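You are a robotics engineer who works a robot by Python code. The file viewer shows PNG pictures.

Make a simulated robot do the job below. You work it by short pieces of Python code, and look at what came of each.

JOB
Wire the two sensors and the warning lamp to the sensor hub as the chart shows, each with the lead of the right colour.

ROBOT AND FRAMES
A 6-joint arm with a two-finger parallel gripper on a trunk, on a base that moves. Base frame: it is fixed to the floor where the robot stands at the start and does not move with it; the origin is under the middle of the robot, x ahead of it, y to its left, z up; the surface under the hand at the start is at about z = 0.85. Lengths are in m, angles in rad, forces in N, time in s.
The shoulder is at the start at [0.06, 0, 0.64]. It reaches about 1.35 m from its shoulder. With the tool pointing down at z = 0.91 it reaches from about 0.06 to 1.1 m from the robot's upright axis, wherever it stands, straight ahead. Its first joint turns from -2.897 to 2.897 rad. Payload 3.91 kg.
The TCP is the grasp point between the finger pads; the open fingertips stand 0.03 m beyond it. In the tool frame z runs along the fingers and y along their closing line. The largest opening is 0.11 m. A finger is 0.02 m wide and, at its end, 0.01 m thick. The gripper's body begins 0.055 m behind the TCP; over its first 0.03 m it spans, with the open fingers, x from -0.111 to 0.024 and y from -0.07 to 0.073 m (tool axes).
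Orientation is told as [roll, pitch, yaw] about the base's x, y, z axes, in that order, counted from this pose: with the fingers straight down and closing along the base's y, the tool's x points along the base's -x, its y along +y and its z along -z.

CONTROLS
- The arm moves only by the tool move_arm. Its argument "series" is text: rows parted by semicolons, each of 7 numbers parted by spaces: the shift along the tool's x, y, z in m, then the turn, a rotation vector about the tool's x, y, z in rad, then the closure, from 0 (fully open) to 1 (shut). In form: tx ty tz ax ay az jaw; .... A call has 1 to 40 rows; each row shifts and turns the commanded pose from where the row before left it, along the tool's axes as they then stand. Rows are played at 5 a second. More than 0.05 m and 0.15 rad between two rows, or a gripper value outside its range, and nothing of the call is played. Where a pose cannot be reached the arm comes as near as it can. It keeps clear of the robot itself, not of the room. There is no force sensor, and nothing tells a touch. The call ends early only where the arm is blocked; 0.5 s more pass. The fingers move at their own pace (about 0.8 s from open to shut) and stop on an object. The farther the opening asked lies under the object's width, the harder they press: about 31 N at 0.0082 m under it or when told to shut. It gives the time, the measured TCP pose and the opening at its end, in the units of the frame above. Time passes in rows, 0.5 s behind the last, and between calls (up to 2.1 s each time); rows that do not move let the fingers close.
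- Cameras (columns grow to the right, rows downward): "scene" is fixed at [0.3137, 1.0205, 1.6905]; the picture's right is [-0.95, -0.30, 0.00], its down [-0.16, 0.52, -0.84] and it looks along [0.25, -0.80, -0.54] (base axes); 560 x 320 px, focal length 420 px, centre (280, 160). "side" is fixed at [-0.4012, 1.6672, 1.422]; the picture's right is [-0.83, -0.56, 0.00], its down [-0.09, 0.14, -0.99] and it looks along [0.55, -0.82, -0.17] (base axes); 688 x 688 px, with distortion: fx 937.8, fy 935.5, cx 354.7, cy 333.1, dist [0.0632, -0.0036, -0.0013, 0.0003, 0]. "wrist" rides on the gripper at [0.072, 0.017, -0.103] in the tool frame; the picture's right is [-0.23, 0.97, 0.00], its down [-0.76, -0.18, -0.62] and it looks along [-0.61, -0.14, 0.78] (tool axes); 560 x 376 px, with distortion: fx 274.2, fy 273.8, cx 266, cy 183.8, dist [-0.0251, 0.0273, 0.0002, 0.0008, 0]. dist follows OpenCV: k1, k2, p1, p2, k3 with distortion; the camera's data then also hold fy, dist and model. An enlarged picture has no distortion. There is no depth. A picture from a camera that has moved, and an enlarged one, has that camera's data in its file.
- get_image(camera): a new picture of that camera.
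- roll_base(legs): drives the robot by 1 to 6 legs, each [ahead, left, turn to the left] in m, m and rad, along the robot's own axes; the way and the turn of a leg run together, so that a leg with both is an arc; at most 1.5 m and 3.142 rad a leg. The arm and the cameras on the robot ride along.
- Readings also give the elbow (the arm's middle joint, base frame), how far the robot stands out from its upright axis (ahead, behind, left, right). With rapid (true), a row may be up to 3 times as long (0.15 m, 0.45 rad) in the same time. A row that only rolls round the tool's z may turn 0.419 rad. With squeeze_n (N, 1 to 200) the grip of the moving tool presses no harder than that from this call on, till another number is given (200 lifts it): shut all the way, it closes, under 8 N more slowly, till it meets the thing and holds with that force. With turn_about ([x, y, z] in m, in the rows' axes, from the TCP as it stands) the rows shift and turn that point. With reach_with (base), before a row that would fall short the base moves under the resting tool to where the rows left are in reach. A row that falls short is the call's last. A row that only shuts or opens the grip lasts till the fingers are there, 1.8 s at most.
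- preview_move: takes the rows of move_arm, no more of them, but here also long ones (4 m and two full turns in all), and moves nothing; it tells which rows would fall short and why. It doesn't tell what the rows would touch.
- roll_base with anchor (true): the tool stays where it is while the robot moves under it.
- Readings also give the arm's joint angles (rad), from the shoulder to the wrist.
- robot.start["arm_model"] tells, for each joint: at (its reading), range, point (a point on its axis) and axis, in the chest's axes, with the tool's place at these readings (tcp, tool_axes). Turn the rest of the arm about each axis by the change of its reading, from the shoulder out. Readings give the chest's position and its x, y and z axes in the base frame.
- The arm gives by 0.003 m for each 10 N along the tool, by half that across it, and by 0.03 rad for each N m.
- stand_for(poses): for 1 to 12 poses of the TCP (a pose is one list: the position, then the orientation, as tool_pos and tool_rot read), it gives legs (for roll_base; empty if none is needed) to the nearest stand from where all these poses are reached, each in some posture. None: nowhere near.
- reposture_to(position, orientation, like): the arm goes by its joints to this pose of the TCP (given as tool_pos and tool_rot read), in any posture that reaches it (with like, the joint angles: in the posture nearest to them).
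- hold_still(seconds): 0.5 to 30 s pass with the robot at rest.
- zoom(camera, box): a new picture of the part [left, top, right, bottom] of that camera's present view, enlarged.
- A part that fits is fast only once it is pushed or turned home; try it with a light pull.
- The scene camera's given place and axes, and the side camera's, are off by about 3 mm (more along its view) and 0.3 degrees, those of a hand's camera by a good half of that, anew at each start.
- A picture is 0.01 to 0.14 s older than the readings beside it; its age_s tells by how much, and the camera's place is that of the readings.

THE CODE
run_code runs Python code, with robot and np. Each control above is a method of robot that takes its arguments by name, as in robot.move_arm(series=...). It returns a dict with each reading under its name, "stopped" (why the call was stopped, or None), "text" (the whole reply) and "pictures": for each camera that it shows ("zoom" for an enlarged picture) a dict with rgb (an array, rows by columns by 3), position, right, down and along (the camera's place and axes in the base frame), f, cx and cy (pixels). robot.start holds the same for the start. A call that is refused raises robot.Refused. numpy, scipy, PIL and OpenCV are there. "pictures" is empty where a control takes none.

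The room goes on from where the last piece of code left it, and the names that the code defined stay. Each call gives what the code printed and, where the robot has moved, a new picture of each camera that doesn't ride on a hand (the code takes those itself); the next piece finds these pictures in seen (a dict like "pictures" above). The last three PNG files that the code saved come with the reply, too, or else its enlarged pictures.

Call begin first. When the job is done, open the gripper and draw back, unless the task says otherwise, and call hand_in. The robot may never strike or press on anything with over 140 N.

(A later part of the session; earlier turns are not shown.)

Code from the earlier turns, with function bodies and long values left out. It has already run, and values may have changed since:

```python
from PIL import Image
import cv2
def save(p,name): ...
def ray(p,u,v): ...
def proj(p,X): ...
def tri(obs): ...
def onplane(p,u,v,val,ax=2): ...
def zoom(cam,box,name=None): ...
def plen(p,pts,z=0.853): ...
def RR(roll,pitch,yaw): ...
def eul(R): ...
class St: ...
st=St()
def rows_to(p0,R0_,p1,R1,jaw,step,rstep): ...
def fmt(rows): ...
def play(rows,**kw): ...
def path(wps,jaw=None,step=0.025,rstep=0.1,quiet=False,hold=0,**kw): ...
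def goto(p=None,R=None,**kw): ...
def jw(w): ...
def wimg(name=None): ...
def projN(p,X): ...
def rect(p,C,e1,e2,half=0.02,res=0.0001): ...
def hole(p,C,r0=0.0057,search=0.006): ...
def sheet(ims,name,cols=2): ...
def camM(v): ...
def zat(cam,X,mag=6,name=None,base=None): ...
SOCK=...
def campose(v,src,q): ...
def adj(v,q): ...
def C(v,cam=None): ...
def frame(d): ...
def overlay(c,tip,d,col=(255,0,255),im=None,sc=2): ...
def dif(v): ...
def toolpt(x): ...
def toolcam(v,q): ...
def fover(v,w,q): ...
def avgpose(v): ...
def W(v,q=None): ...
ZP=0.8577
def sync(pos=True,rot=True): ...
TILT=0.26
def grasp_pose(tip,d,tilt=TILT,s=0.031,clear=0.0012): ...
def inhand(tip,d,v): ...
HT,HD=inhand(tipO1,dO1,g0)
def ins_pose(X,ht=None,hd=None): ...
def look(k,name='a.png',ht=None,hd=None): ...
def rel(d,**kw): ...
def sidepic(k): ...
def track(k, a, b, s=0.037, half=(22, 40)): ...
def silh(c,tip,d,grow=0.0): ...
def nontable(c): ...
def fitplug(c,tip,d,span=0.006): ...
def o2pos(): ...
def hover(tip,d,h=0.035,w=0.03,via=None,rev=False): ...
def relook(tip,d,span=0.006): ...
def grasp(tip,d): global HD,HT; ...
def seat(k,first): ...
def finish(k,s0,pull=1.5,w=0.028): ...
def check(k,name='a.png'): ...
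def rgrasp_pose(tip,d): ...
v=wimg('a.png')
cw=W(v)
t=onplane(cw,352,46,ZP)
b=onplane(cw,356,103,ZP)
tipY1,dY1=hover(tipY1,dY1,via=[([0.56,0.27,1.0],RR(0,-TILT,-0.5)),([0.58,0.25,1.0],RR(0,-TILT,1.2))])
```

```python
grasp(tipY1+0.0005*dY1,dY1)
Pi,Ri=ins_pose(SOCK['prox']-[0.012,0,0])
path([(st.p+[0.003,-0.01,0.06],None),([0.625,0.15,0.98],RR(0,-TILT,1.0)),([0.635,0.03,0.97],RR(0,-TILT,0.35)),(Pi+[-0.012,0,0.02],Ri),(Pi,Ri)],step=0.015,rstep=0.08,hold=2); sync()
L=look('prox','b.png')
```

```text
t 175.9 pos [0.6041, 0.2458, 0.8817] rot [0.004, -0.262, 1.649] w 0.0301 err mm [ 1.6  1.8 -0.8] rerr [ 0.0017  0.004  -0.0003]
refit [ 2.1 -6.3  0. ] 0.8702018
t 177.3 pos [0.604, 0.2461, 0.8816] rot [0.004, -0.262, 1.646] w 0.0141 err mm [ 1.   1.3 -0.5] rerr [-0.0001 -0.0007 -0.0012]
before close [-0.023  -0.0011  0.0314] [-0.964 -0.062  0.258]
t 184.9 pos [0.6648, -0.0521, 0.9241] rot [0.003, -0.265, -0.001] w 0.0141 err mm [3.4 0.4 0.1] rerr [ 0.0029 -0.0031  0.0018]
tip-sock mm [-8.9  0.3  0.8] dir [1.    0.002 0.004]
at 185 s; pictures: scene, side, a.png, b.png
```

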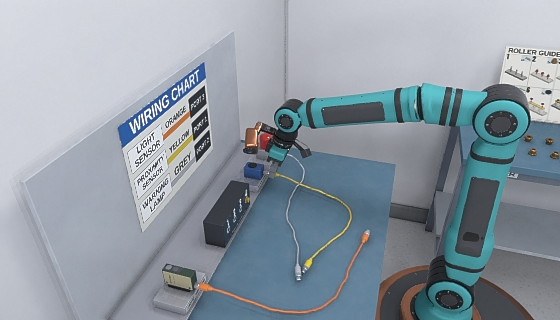

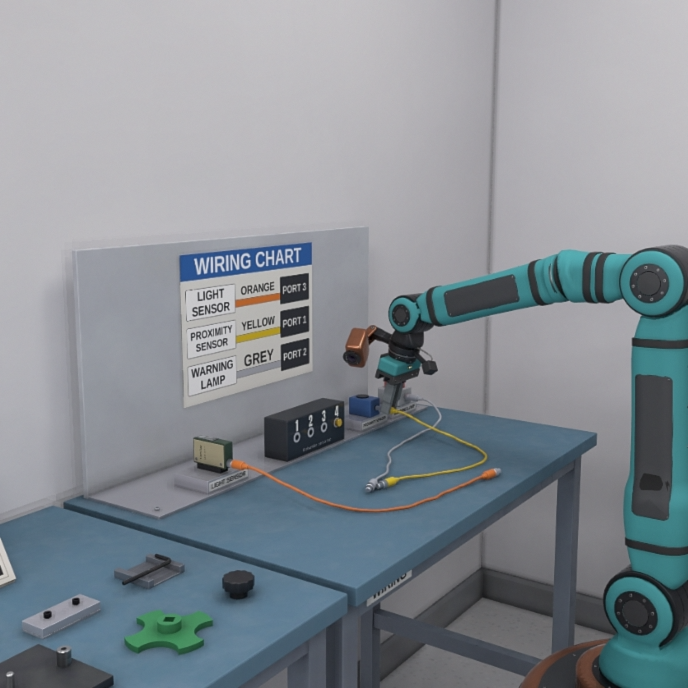

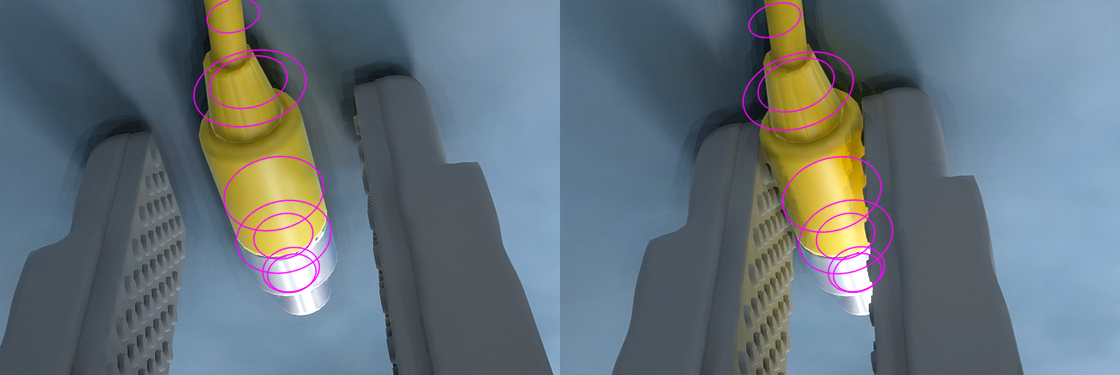

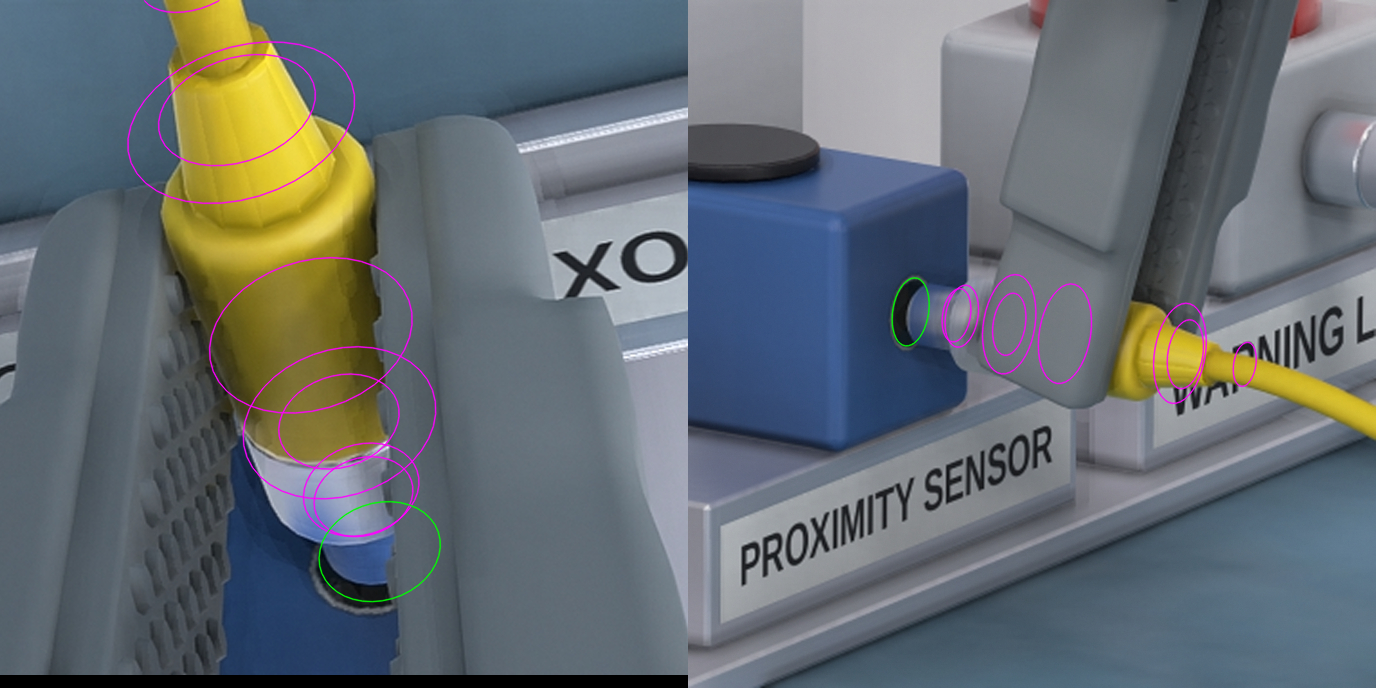

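```python
HT=HT+0.0068*HD; print(HT,HD)
L=look('prox','b.png')
```

```text
[-0.02959804 -0.00028637  0.03315523] [-0.96589981  0.00200385  0.25890835]
tip-sock mm [-2.1  0.3  0.8] dir [1.    0.002 0.004]
at 185 s; pictures: b.png
```

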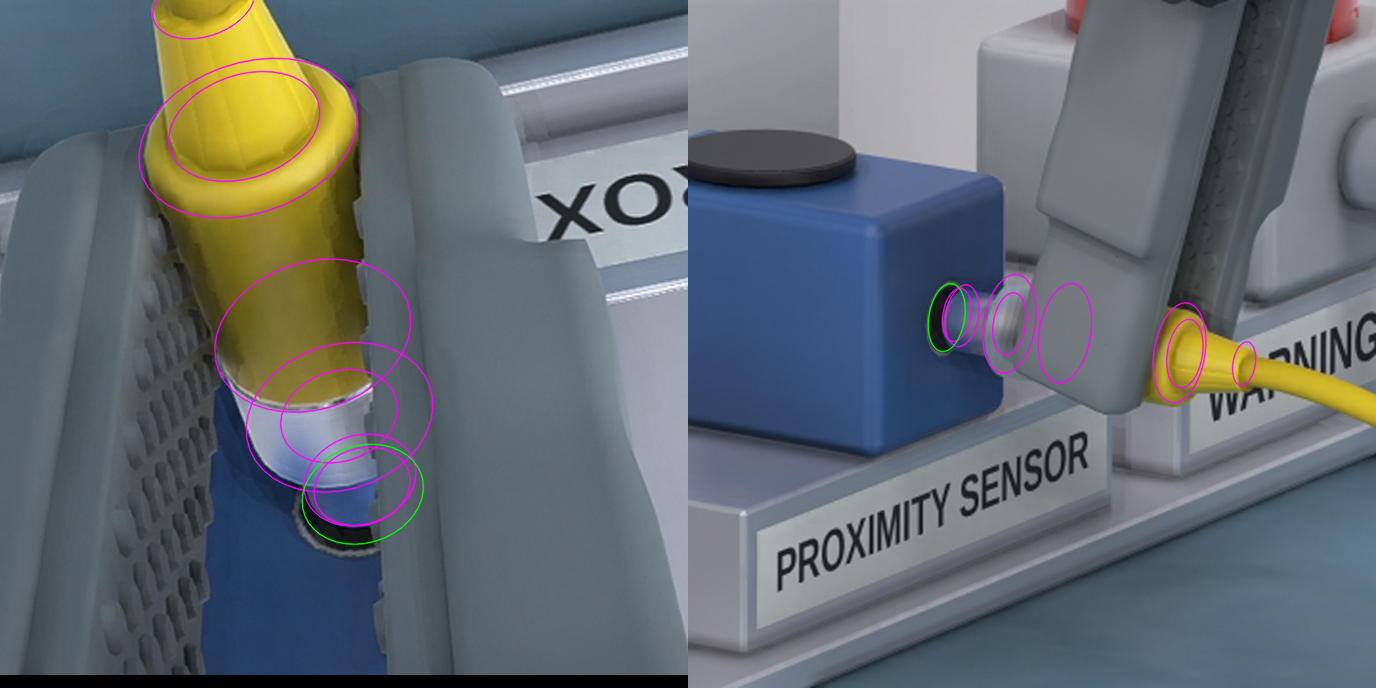

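```python
rel([0.5,-0.5,0],step=0.002,hold=1)
rel([5.5,0,0],step=0.002,hold=1)
L=look('prox','a.png')
```

```text
t 185.4 pos [0.6647, -0.0525, 0.924] rot [0.003, -0.265, -0.001] w 0.0141 err mm [-0.2  0.3 -0.6] rerr [ 0.0008  0.0011 -0.0003]
t 186.3 pos [0.668, -0.0531, 0.9235] rot [0.003, -0.264, -0.002] w 0.0141 err mm [-2.4 -0.3 -1.1] rerr [ 0.0008  0.0021 -0.0013]
tip-sock mm [ 1.7 -0.2  0.5] dir [1.    0.002 0.002]
at 186 s; pictures: scene, side, a.png
```

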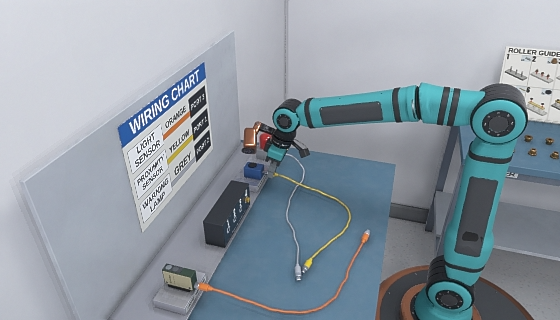

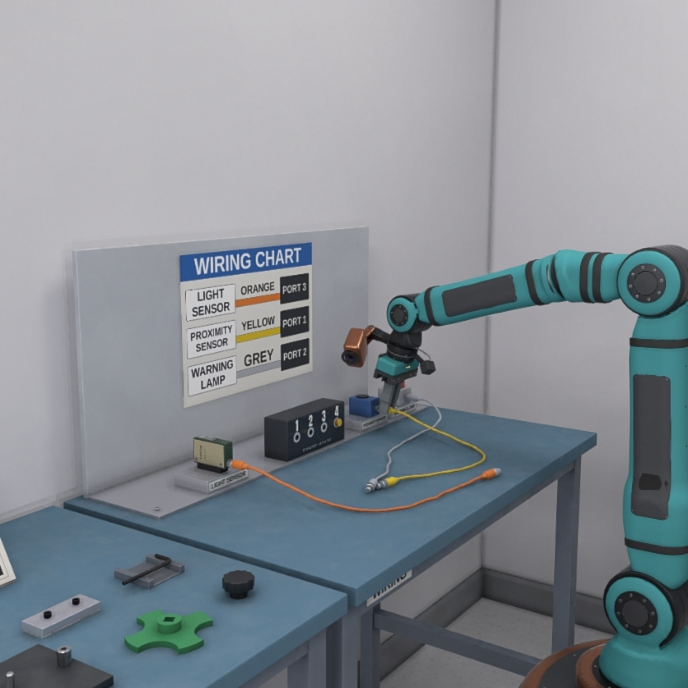

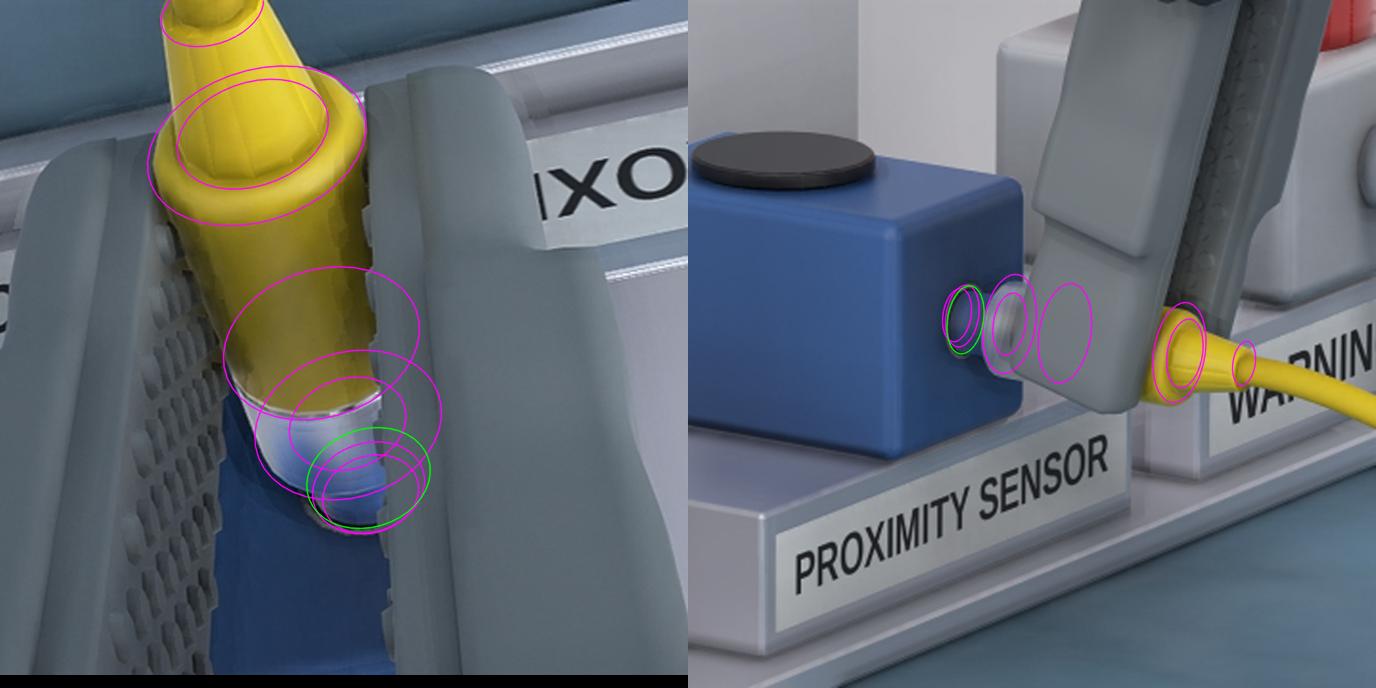

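```python
sa=sidepic('prox')
rel([3,0,0],step=0.001,hold=1); sb=sidepic('prox'); print(track('prox',sa,sb,s=0.043))
L=look('prox','a.png')
```

```text
t 187.5 pos [0.6712, -0.0531, 0.9225] rot [0.002, -0.262, -0.003] w 0.0141 err mm [-2.2 -0.3 -2.1] rerr [-0.0002  0.0041 -0.0026]
[1.87 0.19]
tip-sock mm [ 4.2 -0.3 -0.4] dir [ 1.  0. -0.]
at 188 s; pictures: scene, side, a.png
```

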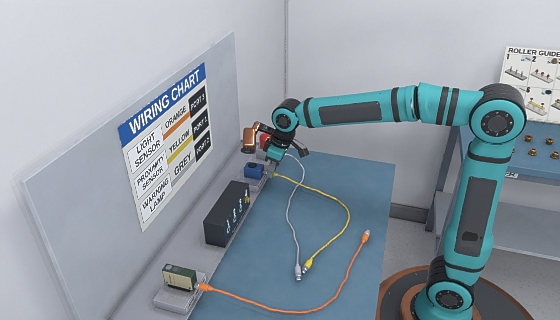

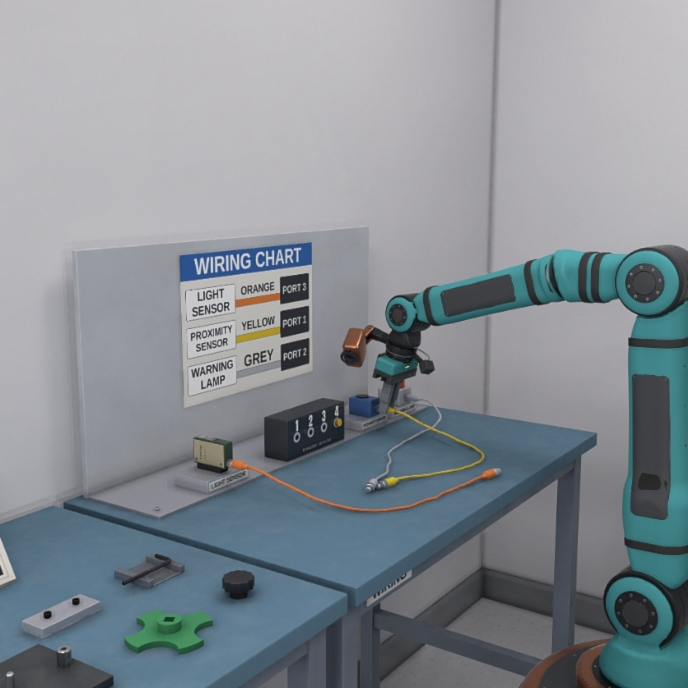

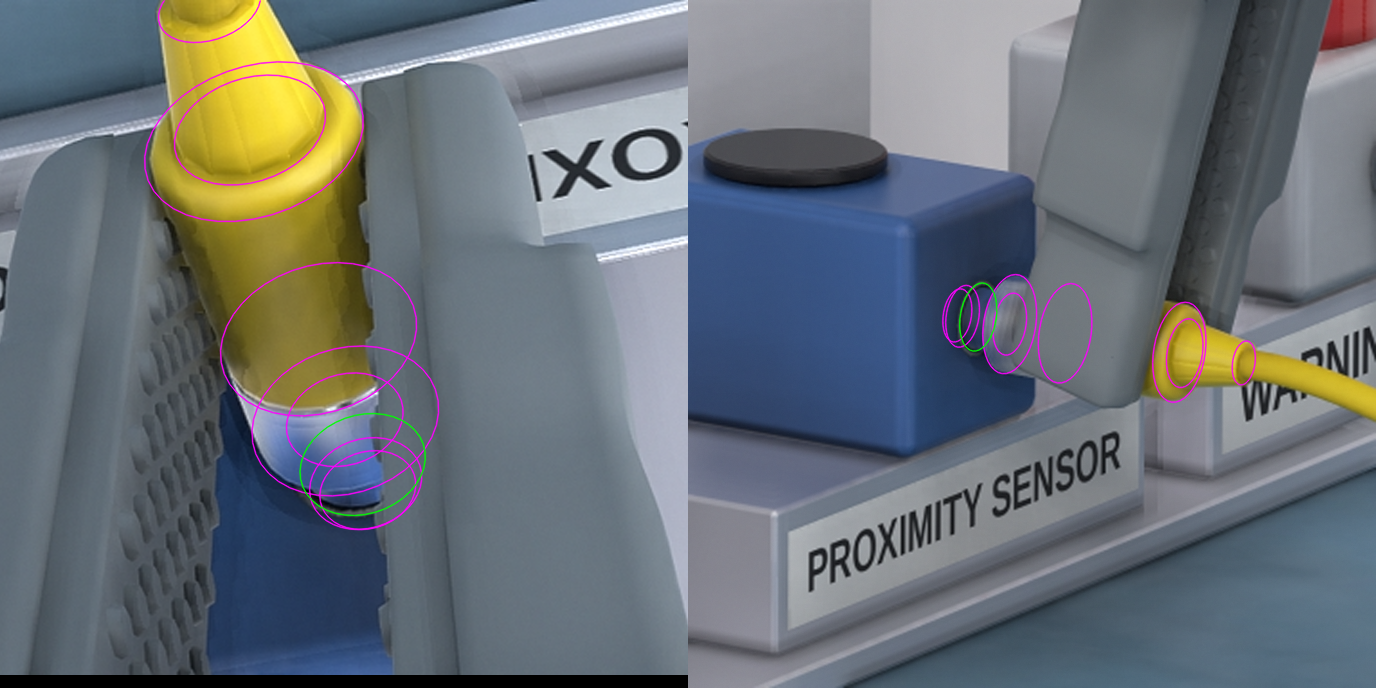

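```python
s0=seat('prox',5.8)
L=look('prox','a.png')
```

```text
t 188.9 pos [0.6766, -0.0525, 0.9241] rot [0.002, -0.258, 0.0] w 0.0141 err mm [-2.6  0.3 -0.5] rerr [-0.0002  0.0081  0.0004]
t 189.7 pos [0.677, -0.0525, 0.9242] rot [0.004, -0.253, 0.0] w 0.0141 err mm [-4.2  0.3 -0.4] rerr [0.0017 0.0131 0.001 ]
  push 2 plug moved x,z [0.25 0.16]
t 190.4 pos [0.677, -0.0525, 0.9243] rot [0.003, -0.251, 0.0] w 0.0141 err mm [-5.7  0.3 -0.3] rerr [0.0008 0.0151 0.0007]
  push 1.5 plug moved x,z [0.31 0.27]
t 191.1 pos [0.6771, -0.0525, 0.9244] rot [0.003, -0.247, 0.0] w 0.0141 err mm [-7.1  0.3 -0.2] rerr [0.0008 0.0191 0.0007]
  push 1.5 plug moved x,z [0.2  0.43]
t 192.0 pos [0.677, -0.0525, 0.9242] rot [0.003, -0.252, 0.002] w 0.0141 err mm [-3.2  0.3 -0.4] rerr [0.0008 0.0141 0.0027]
  back -4 plug moved x,z [0.25 0.19]
t 192.5 pos [0.6769, -0.0525, 0.9241] rot [0.002, -0.257, 0.0] w 0.0141 err mm [-1.8  0.3 -0.5] rerr [-0.0002  0.0091  0.0004]
  back -1.5 plug moved x,z [ 0.25 -0.01]
tip-sock mm [10.   0.2  0.2] dir [ 1.     0.002 -0.005]
at 193 s; pictures: scene, side, a.png
```

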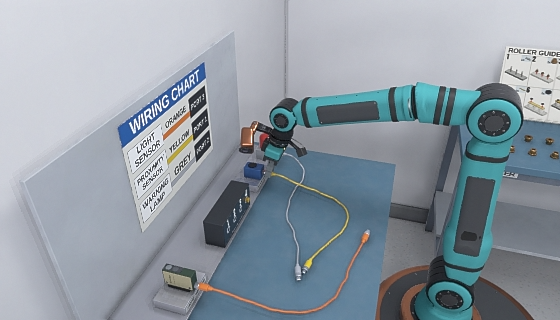

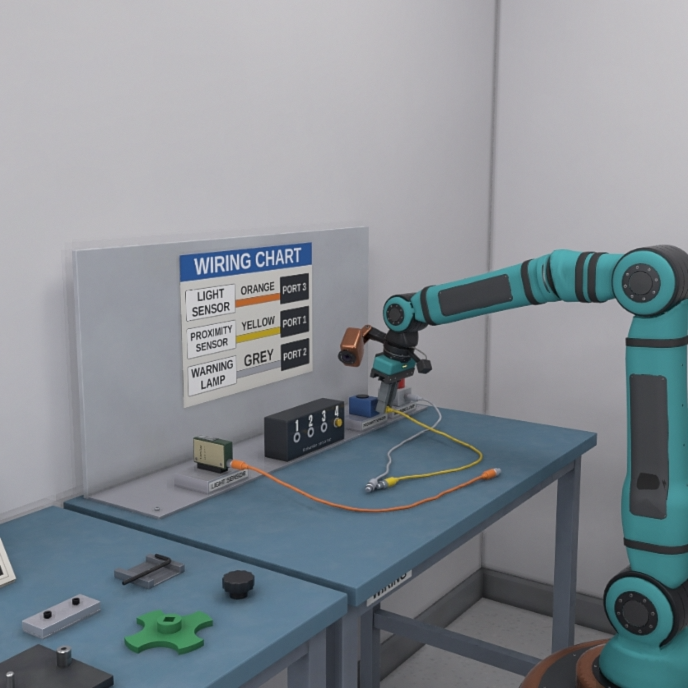

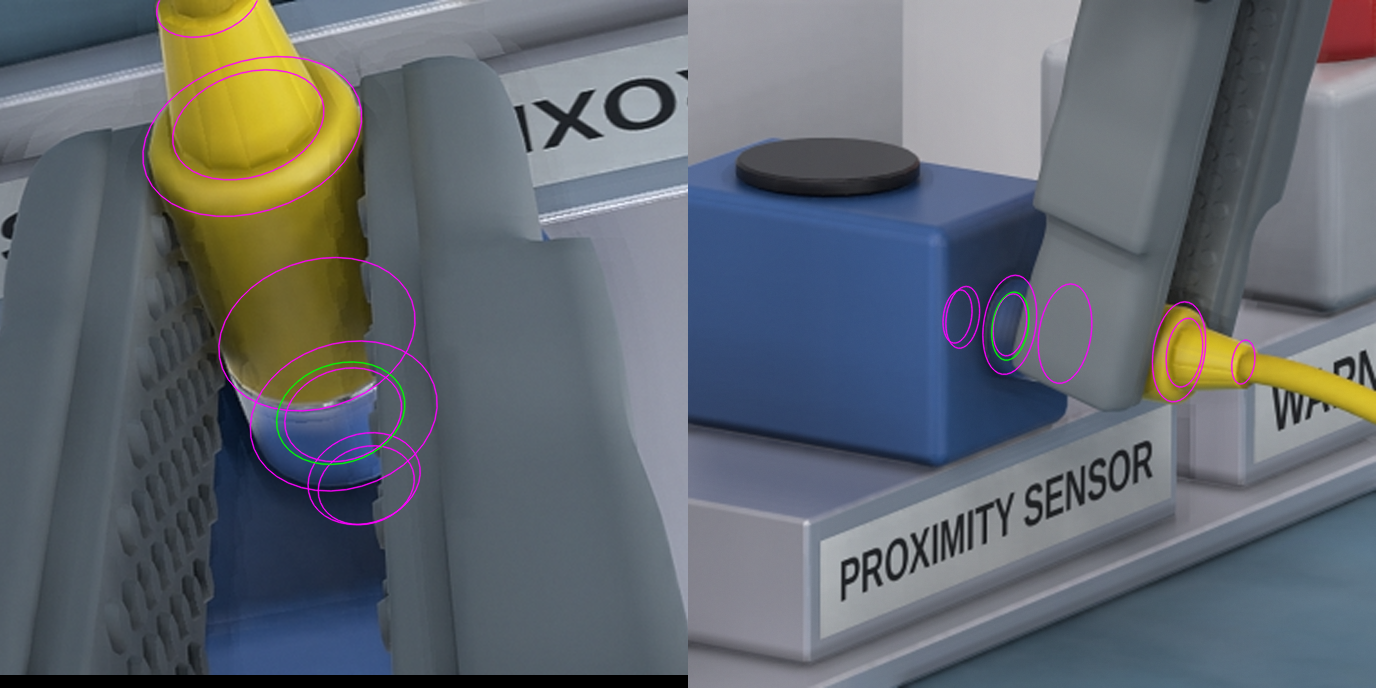

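```python
finish('prox',s0,pull=2.0)
path([([0.6,0.05,1.0],None),([0.49,0.25,0.96],RR(0,-TILT,1.45))],jaw=jw(0.08),hold=2,step=0.03,rstep=0.12); sync()
v=zat('wrist',[0.48,0.28,ZP],2,'b.png'); s=zat('side',[0.48,0.27,0.86],8,'c.png')
```

```text
t 193.4 pos [0.6767, -0.0525, 0.9239] rot [0.002, -0.265, 0.001] w 0.0141 err mm [-0.   0.3 -0.7] rerr [-0.0002  0.0011  0.0014]
  pull: plug moved x,z [ 0.29 -0.31]
t 194.3 pos [0.6769, -0.0524, 0.9241] rot [0.002, -0.255, -0.001] w 0.0141 err mm [-4.3  0.4 -0.5] rerr [-0.0002  0.0111 -0.0006]
  push: plug moved x,z [0.25 0.03]
t 197.5 pos [0.6677, -0.0525, 0.9854] rot [0.003, -0.266, 0.0] w 0.0281 err mm [-1.5  0.3  0.8] rerr [0.0008 0.0001 0.0007]
  free: plug moved x,z [ 0.41 -0.06]
t 201.5 pos [0.4885, 0.2499, 0.9591] rot [-0.003, -0.261, 1.452] w 0.0804 err mm [-1.5 -0.1 -0.9] rerr [ 0.0006 -0.003   0.0012]
at 202 s; pictures: scene, side, a.png, b.png, c.png
```

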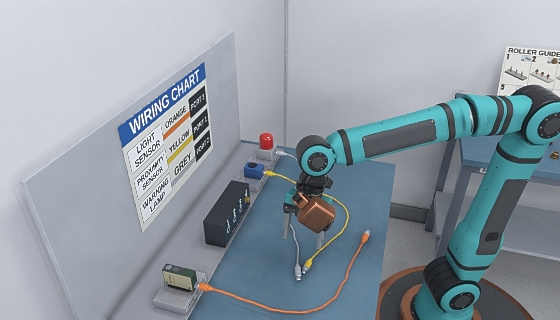

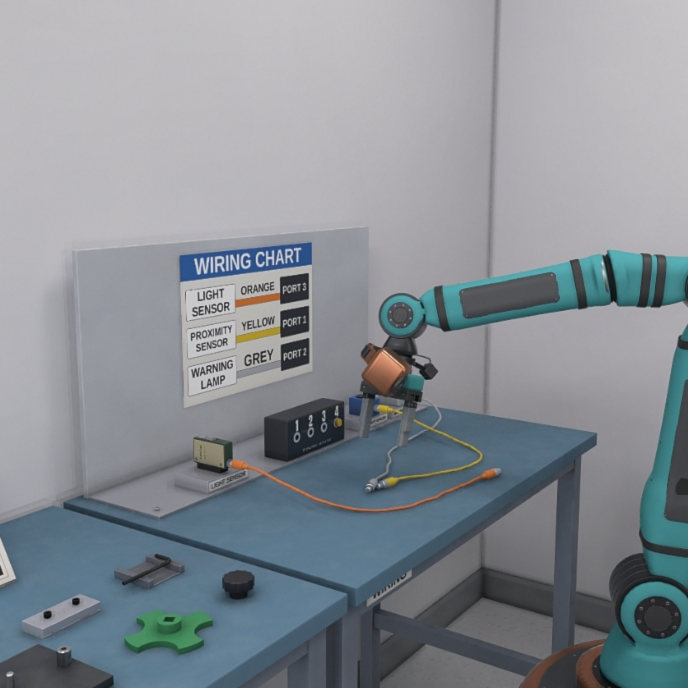

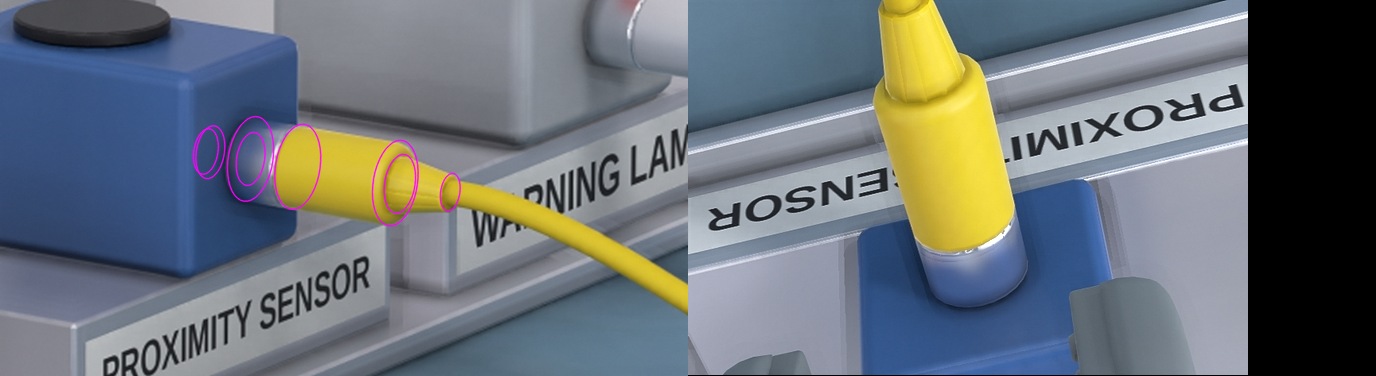

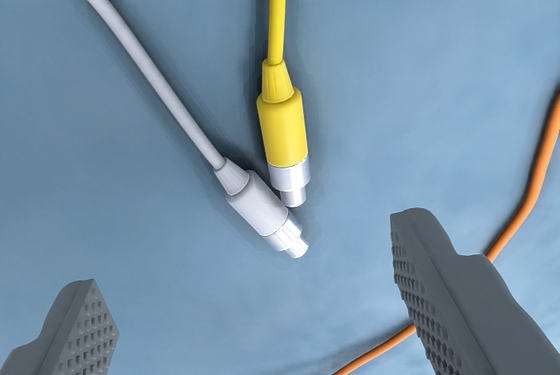

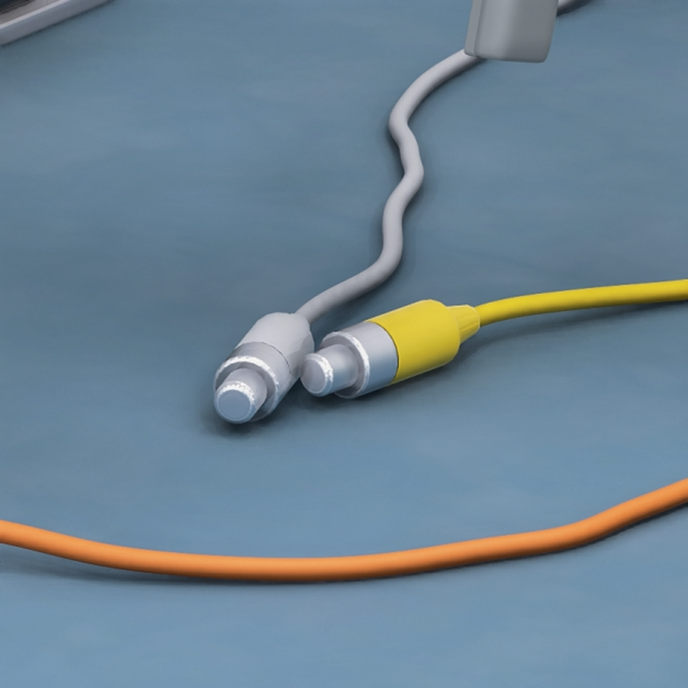

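```python
cw=W(v)
def guess(c,tp,tl):
    t=onplane(c,*tp,ZP); b=onplane(c,*tl,ZP); d=(t-b)/np.linalg.norm(t-b); print('len',np.linalg.norm(t-b)); return b+0.054*d,d
tipY2,dY2=guess(cw,(294,200),(273,62)); tipG2,dG2=guess(cw,(299,251),(221,165))
print(tipY2,np.degrees(np.arctan2(dY2[1],dY2[0])),tipG2,np.degrees(np.arctan2(dG2[1],dG2[0])))
im=overlay(cw,tipY2,dY2,sc=2); im=overlay(cw,tipG2,dG2,im=im,sc=2); Image.fromarray(im).save('a.png')
im,n=rect(cw,[0.48,0.28,ZP],[0,-1,0],[-1,0,0],half=0.06,res=0.0002)
def topix(X): return np.array([n-(X[1]-0.28)/0.0002,n-(X[0]-0.48)/0.0002])
im=im.copy()
for tip,d,col in [(tipY2,dY2,(255,0,0)),(tipG2,dG2,(0,255,0))]:
    e=np.array([-d[1],d[0],0])
    for sg in (1,-1):
        pts=[tip-s*d+sg*l*e for s,l in [(0.02,0.011),(0.042,0.011),(0.042,0.021),(0.02,0.021)]]
        cv2.polylines(im,[np.array([topix(p) for p in pts]).astype(np.int32)],True,col,1)
Image.fromarray(im).save('b.png')
```

```text
len 0.05439154346035787
len 0.05462023434589051
[0.47604241 0.29111271 0.8577    ] 81.54215625187656 [0.48138623 0.31760838 0.8577    ] 107.47292134313577
at 202 s; pictures: a.png, b.png
```

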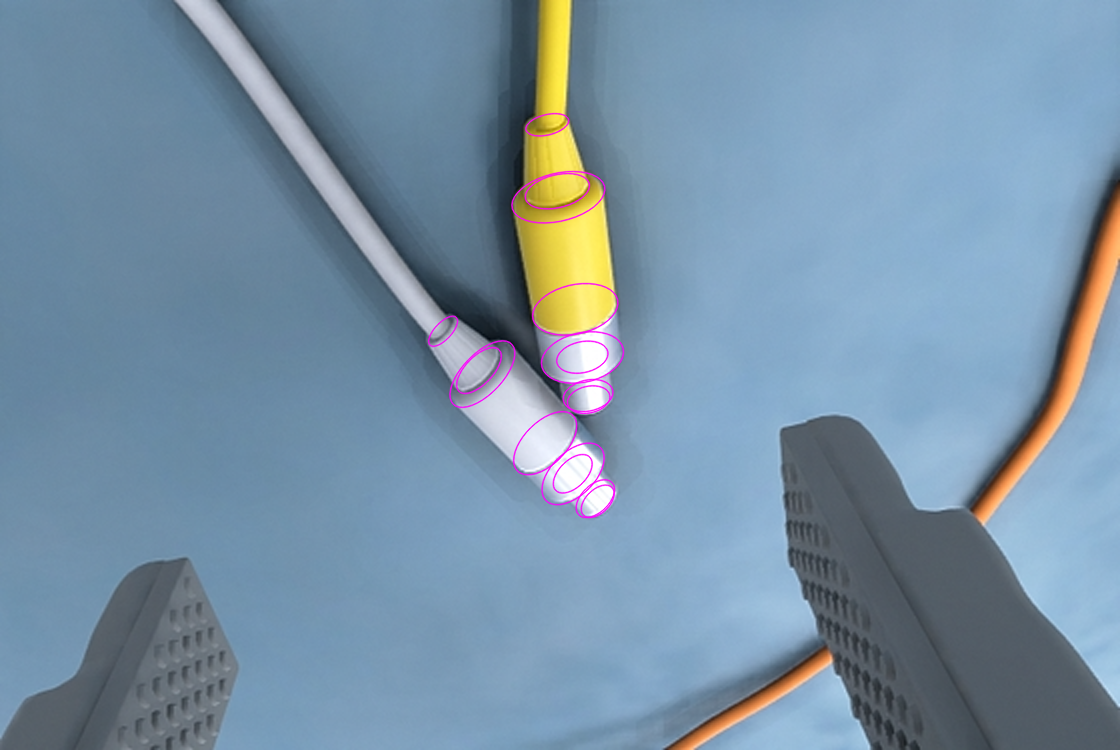

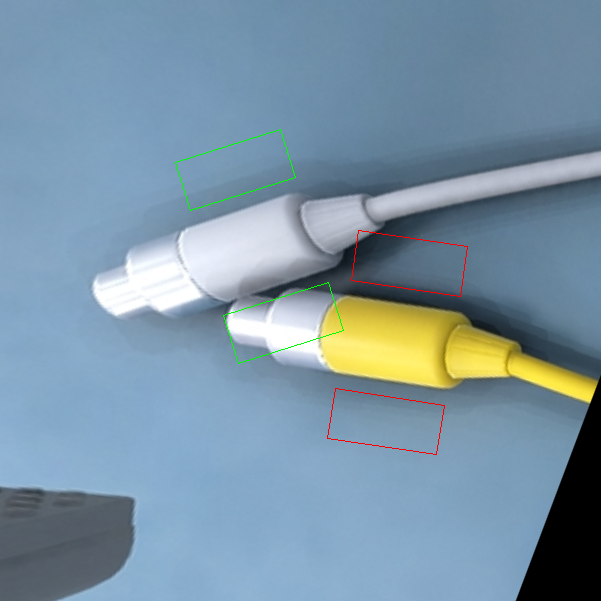

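```python
P,R=grasp_pose(tipY2,dY2,s=0.037)
goto(P+[0,0,0.025],R,jaw=jw(0.0225),hold=3); sync()
vv=zat('wrist',tipY2-0.027*dY2,3); Image.fromarray(overlay(W(vv),tipY2,dY2,sc=1.5)).save('a.png')
print(inhand(tipY2,dY2,vv))
```

```text
t 202.8 pos [0.4718, 0.2465, 0.9087] rot [0.004, -0.259, 1.425] w 0.0226 err mm [ 2.2 -1.5  1.2] rerr [-0.0004  0.004   0.0028]
(array([-0.03052228,  0.00096541,  0.06085621]), array([-0.96665915, -0.00362494,  0.25604093]))
at 203 s; pictures: scene, side, a.png
```

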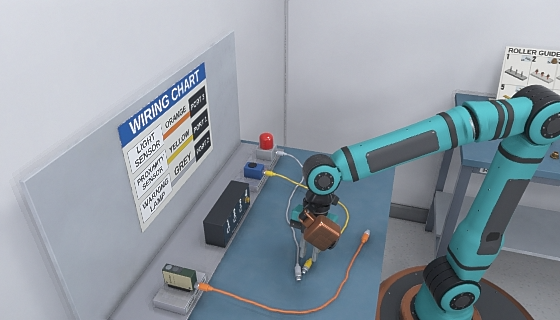

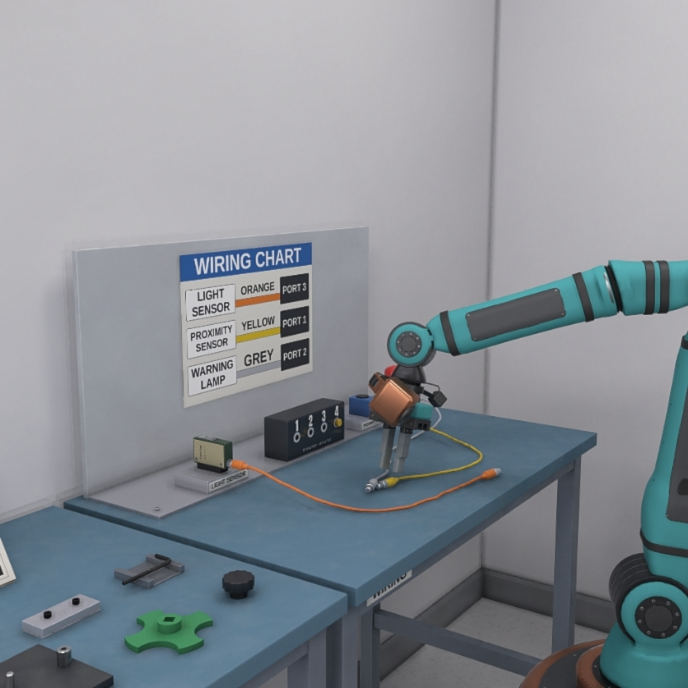

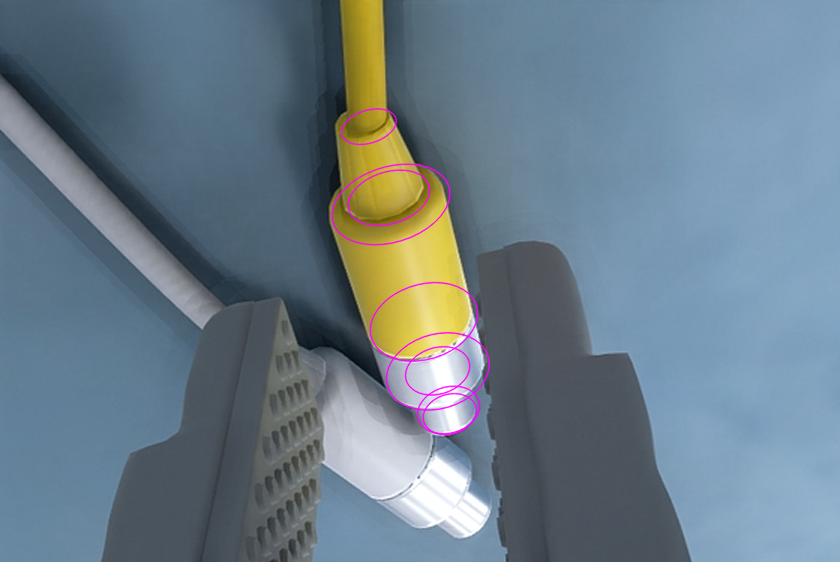

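```python
goto(P,R,step=0.006,hold=2); sync()
goto(jaw=1.0,hold=4)
zg=st.p[2]
R2=RR(0,-TILT,np.radians(88))
path([(st.p+[-0.004,-0.004,0.012],None),([0.425,0.235,zg+0.012],R2),([0.425,0.235,zg+0.001],R2)],step=0.008,hold=2)
goto(jaw=jw(0.024),hold=8)
rel([0,0,40],step=0.012)
goto([0.47,0.26,0.96],RR(0,-TILT,1.7),jaw=jw(0.08),hold=3); sync()
v=zat('wrist',[0.46,0.28,ZP],2,'b.png')
```

```text
t 204.3 pos [0.471, 0.2487, 0.8815] rot [-0.003, -0.263, 1.419] w 0.0223 err mm [ 1.4  0.7 -1. ] rerr [ 0.0025 -0.0033 -0.005 ]
t 205.7 pos [0.4706, 0.2486, 0.8815] rot [-0.001, -0.263, 1.42] w 0.0142 err mm [ 1.  -0.4  0.1] rerr [0.0003 0.0013 0.0012]
t 208.2 pos [0.4251, 0.2348, 0.882] rot [0.005, -0.258, 1.535] w 0.0142 err mm [ 0.1 -0.2 -0.4] rerr [-0.0018  0.0049  0.0004]
t 210.4 pos [0.425, 0.2348, 0.882] rot [0.004, -0.256, 1.533] w 0.0238 err mm [ 0.  -0.2 -0.4] rerr [-0.0039  0.004  -0.0019]
t 211.7 pos [0.4247, 0.2359, 0.9246] rot [0.004, -0.256, 1.533] w 0.0238 err mm [-0.3  0.9  2.2] rerr [-0.0039  0.004  -0.0019]
t 213.0 pos [0.4707, 0.2614, 0.9582] rot [0.007, -0.254, 1.698] w 0.0793 err mm [ 0.7  1.4 -1.8] rerr [-0.0068  0.0059 -0.0002]
at 213 s; pictures: scene, side, b.png
```

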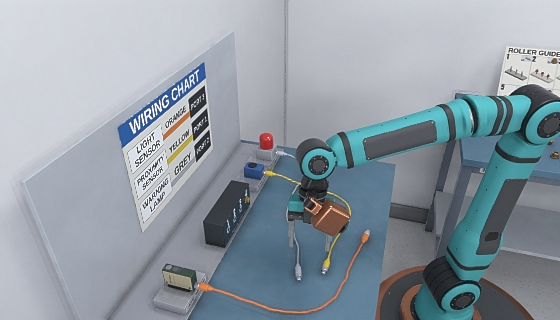

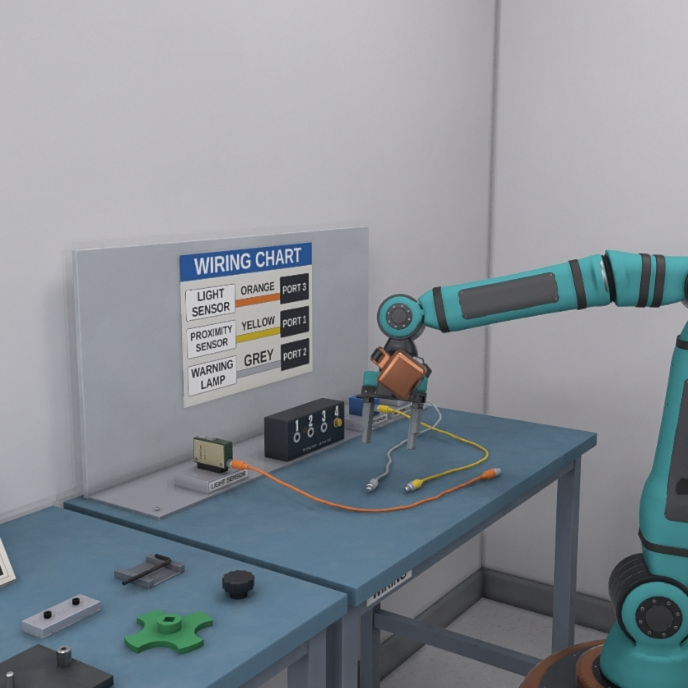

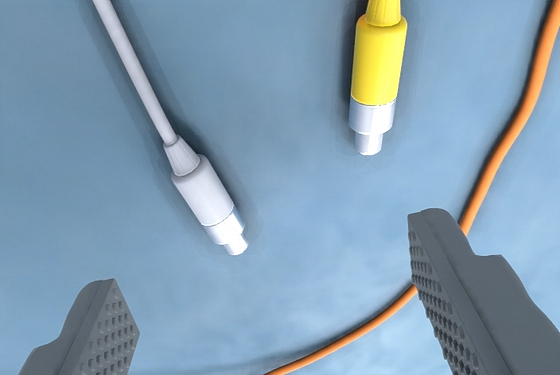

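```python
cw=W(v); tipG2,dG2=guess(cw,(237,247),(171,141))
s=zat('side',tipG2-0.027*dG2,12); Image.fromarray(overlay(C(s),tipG2,dG2,sc=1)).save('b.png')
tipG2,dG2=hover(tipG2,dG2)
```

```text
len 0.05372867018640977
t 214.7 pos [0.4921, 0.2804, 0.9195] rot [0.001, -0.257, 1.886] w 0.0305 err mm [ 0.1 -0.7  2. ] rerr [-0.0032 -0.      0.0014]
plug [0.48   0.3164 0.8577] 107.9 0.82
at 215 s; pictures: scene, side, b.png, a.png
```

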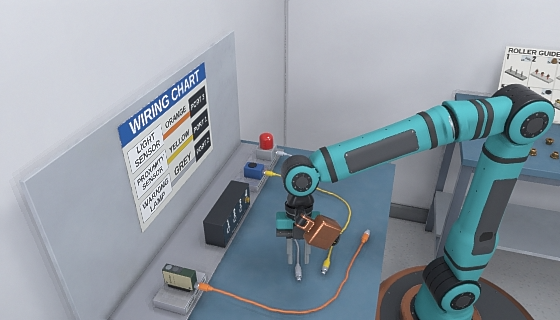

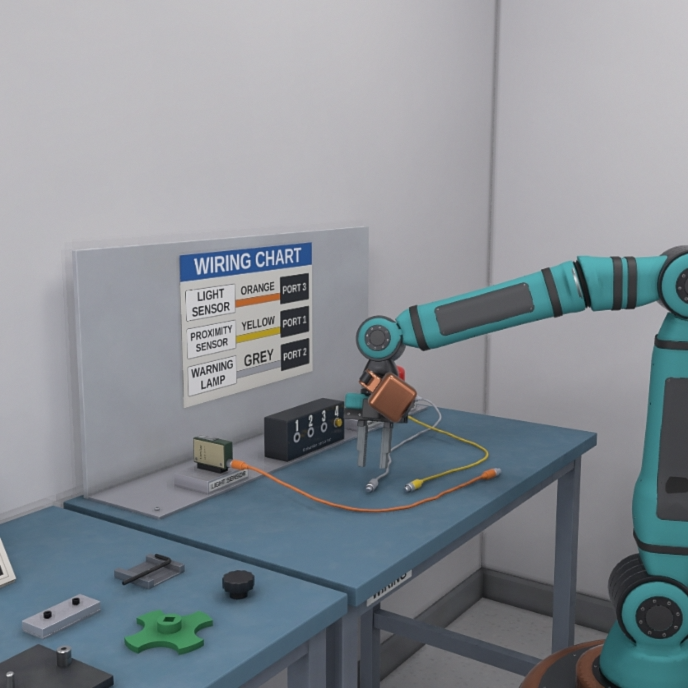

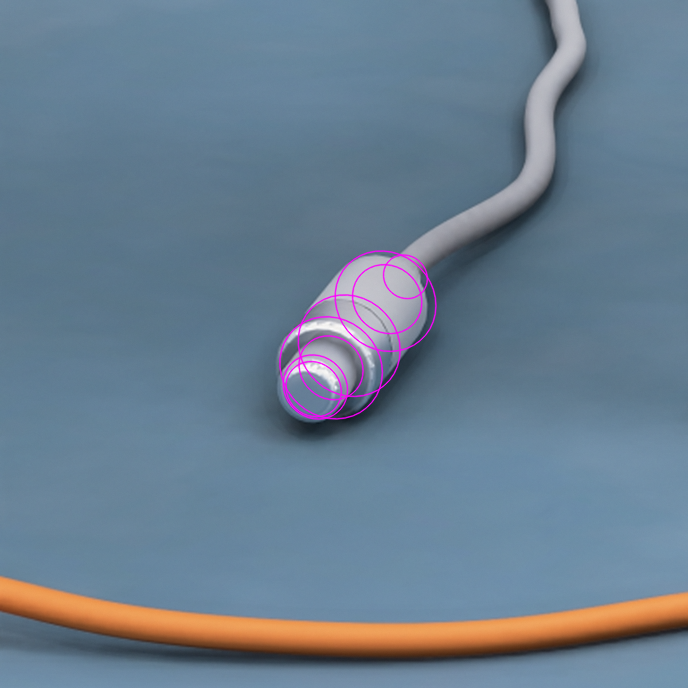

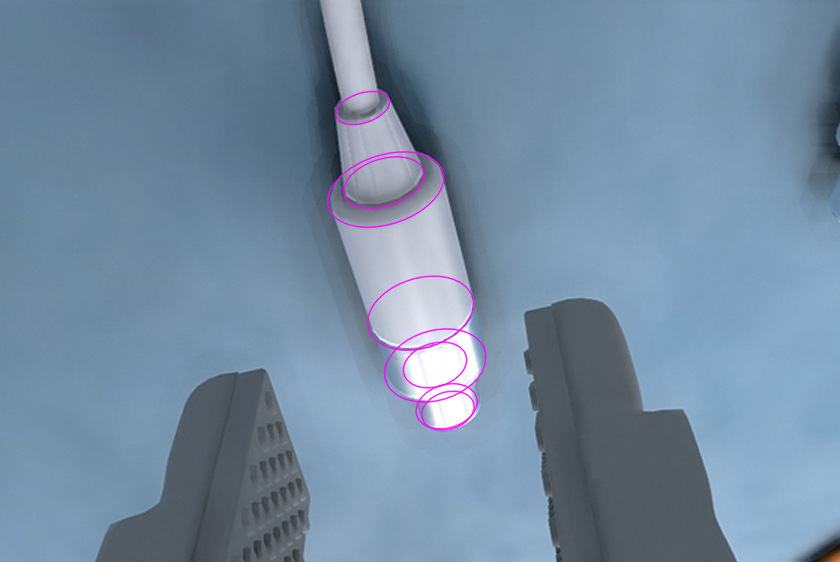

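```python
def grasp(tip,d):
    global HT,HD
    P,R=grasp_pose(tip,d); goto(P+[0,0,0.012],R,step=0.012,hold=1,quiet=True); sync(); goto(P,R,step=0.006,hold=2); sync()
    g0=zat('wrist',tip-0.027*d,3.5); t,dd,sc=fitplug(W(g0),tip,d,0.001); print('refit',((t-tip)*1000).round(1),sc)
    if np.linalg.norm(t-tip)>0.002: t,dd=tip,d; print('refit ignored')
    goto(jaw=1.0,hold=4); g1=zat('wrist',tip-0.027*d,3.5)
    ht,hd=inhand(t,dd,g0); print('before close',ht.round(4),hd.round(3))
    ht[1]=-0.0003; hd[1]=0.002; hd/=np.linalg.norm(hd); HT,HD=ht,hd
    P_,R_=avgpose(g1)
    sheet([overlay(W(g0),t,dd,sc=1),overlay(W(g1),P_+R_@HT,R_@HD,sc=1)],'a.png')
grasp(tipG2,dG2)
Pi,Ri=ins_pose(SOCK['p2']-[0.015,0,0])
path([(st.p+[0.005,-0.012,0.04],None),([0.56,0.25,0.94],RR(0,-TILT,1.1)),([0.615,0.21,0.94],RR(0,-TILT,0.4)),(Pi+[-0.012,0,0.005],Ri)],step=0.015,rstep=0.08,hold=1); sync()
goto(Pi,Ri,step=0.006,hold=2); sync()
L=look('p2','b.png')
```

```text
t 217.0 pos [0.4918, 0.281, 0.8832] rot [-0.006, -0.257, 1.887] w 0.0305 err mm [0.2 0.4 0.7] rerr [-0.0011 -0.0064  0.0021]
refit [0.7 1.1 0. ] 0.44369218
t 218.3 pos [0.4928, 0.2807, 0.8834] rot [-0.004, -0.257, 1.887] w 0.0142 err mm [ 0.7  0.  -0.1] rerr [-0.0003  0.0022  0.0014]
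before close [-0.0307 -0.0003  0.0348] [-0.967  0.003  0.254]
t 224.5 pos [0.6395, 0.1901, 0.9308] rot [0.002, -0.257, -0.001] w 0.0143 err mm [ 1.2 -0.6  0.4] rerr [ 0.0019 -0.0005  0.0015]
t 225.7 pos [0.6501, 0.19, 0.9239] rot [0.002, -0.257, -0.001] w 0.0143 err mm [-0.2 -0.7 -1.5] rerr [ 0.0019 -0.0005  0.0015]
tip-sock mm [-15.2   0.   -1.4] dir [1.    0.002 0.001]
at 226 s; pictures: scene, side, a.png, b.png
```

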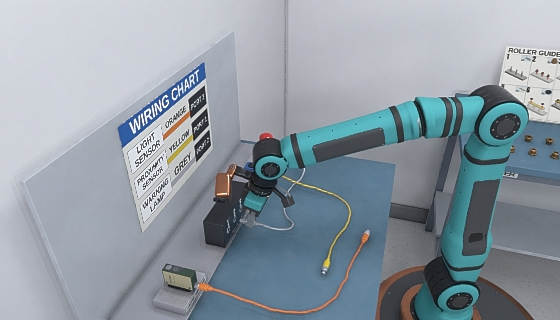

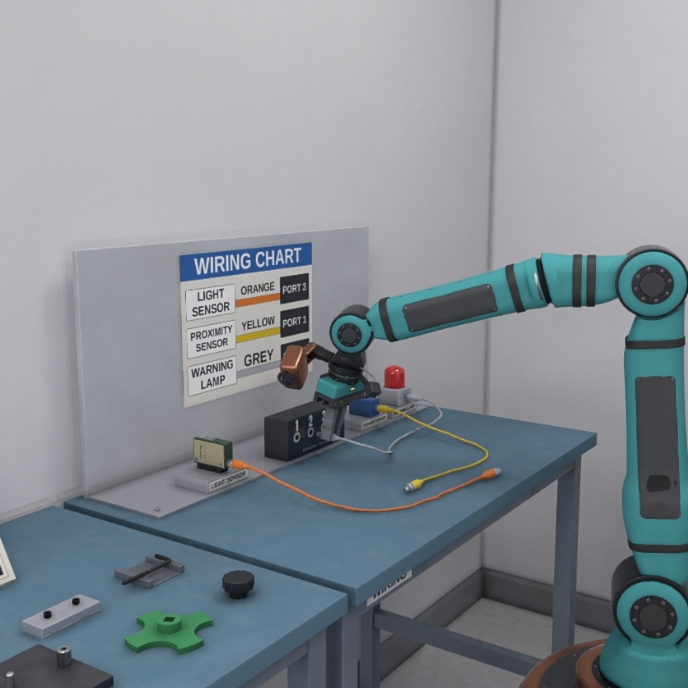

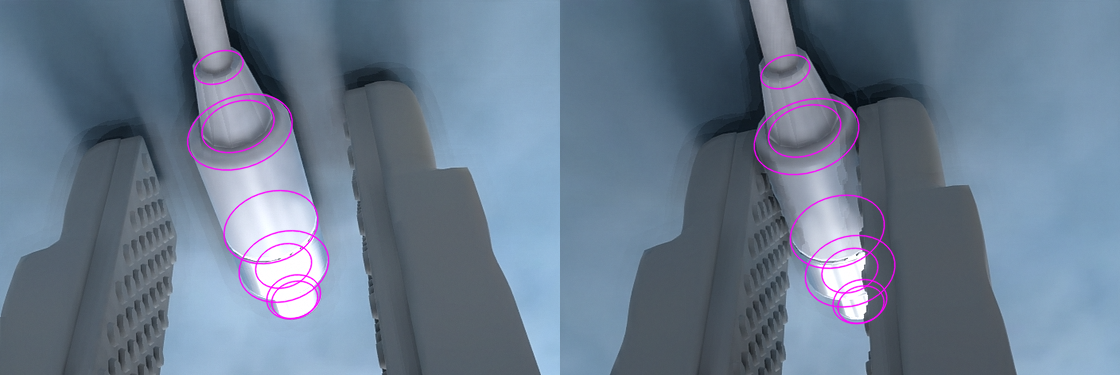

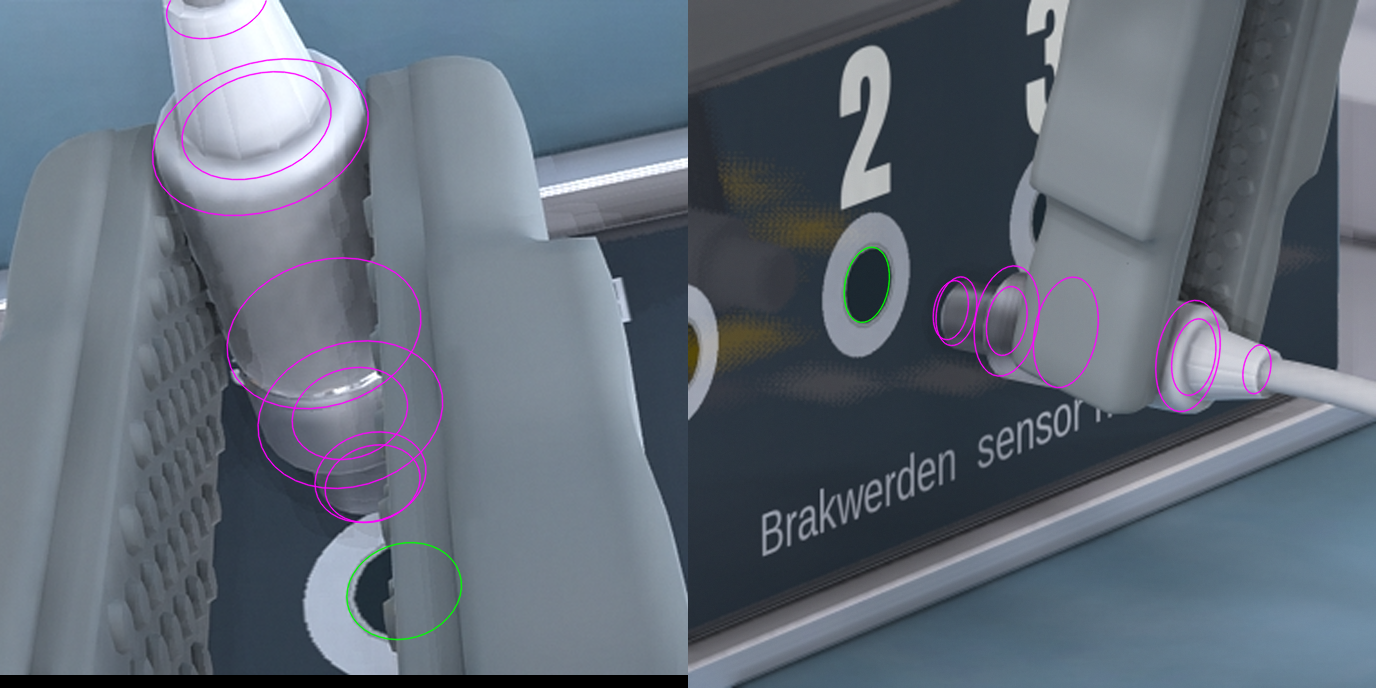

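```python
HT=HT+st.R.T@np.array([-0.0012,0,-0.0005])
rel([13,0.6,1.8],step=0.004,hold=2)
L=look('p2','a.png')
```

```text
t 226.9 pos [0.6625, 0.1908, 0.9263] rot [0.002, -0.257, -0.001] w 0.0143 err mm [-0.6 -0.4  0.4] rerr [ 0.0005  0.0007 -0.0006]
tip-sock mm [-3.9  0.6  1. ] dir [1.    0.002 0.001]
at 227 s; pictures: scene, side, a.png
```

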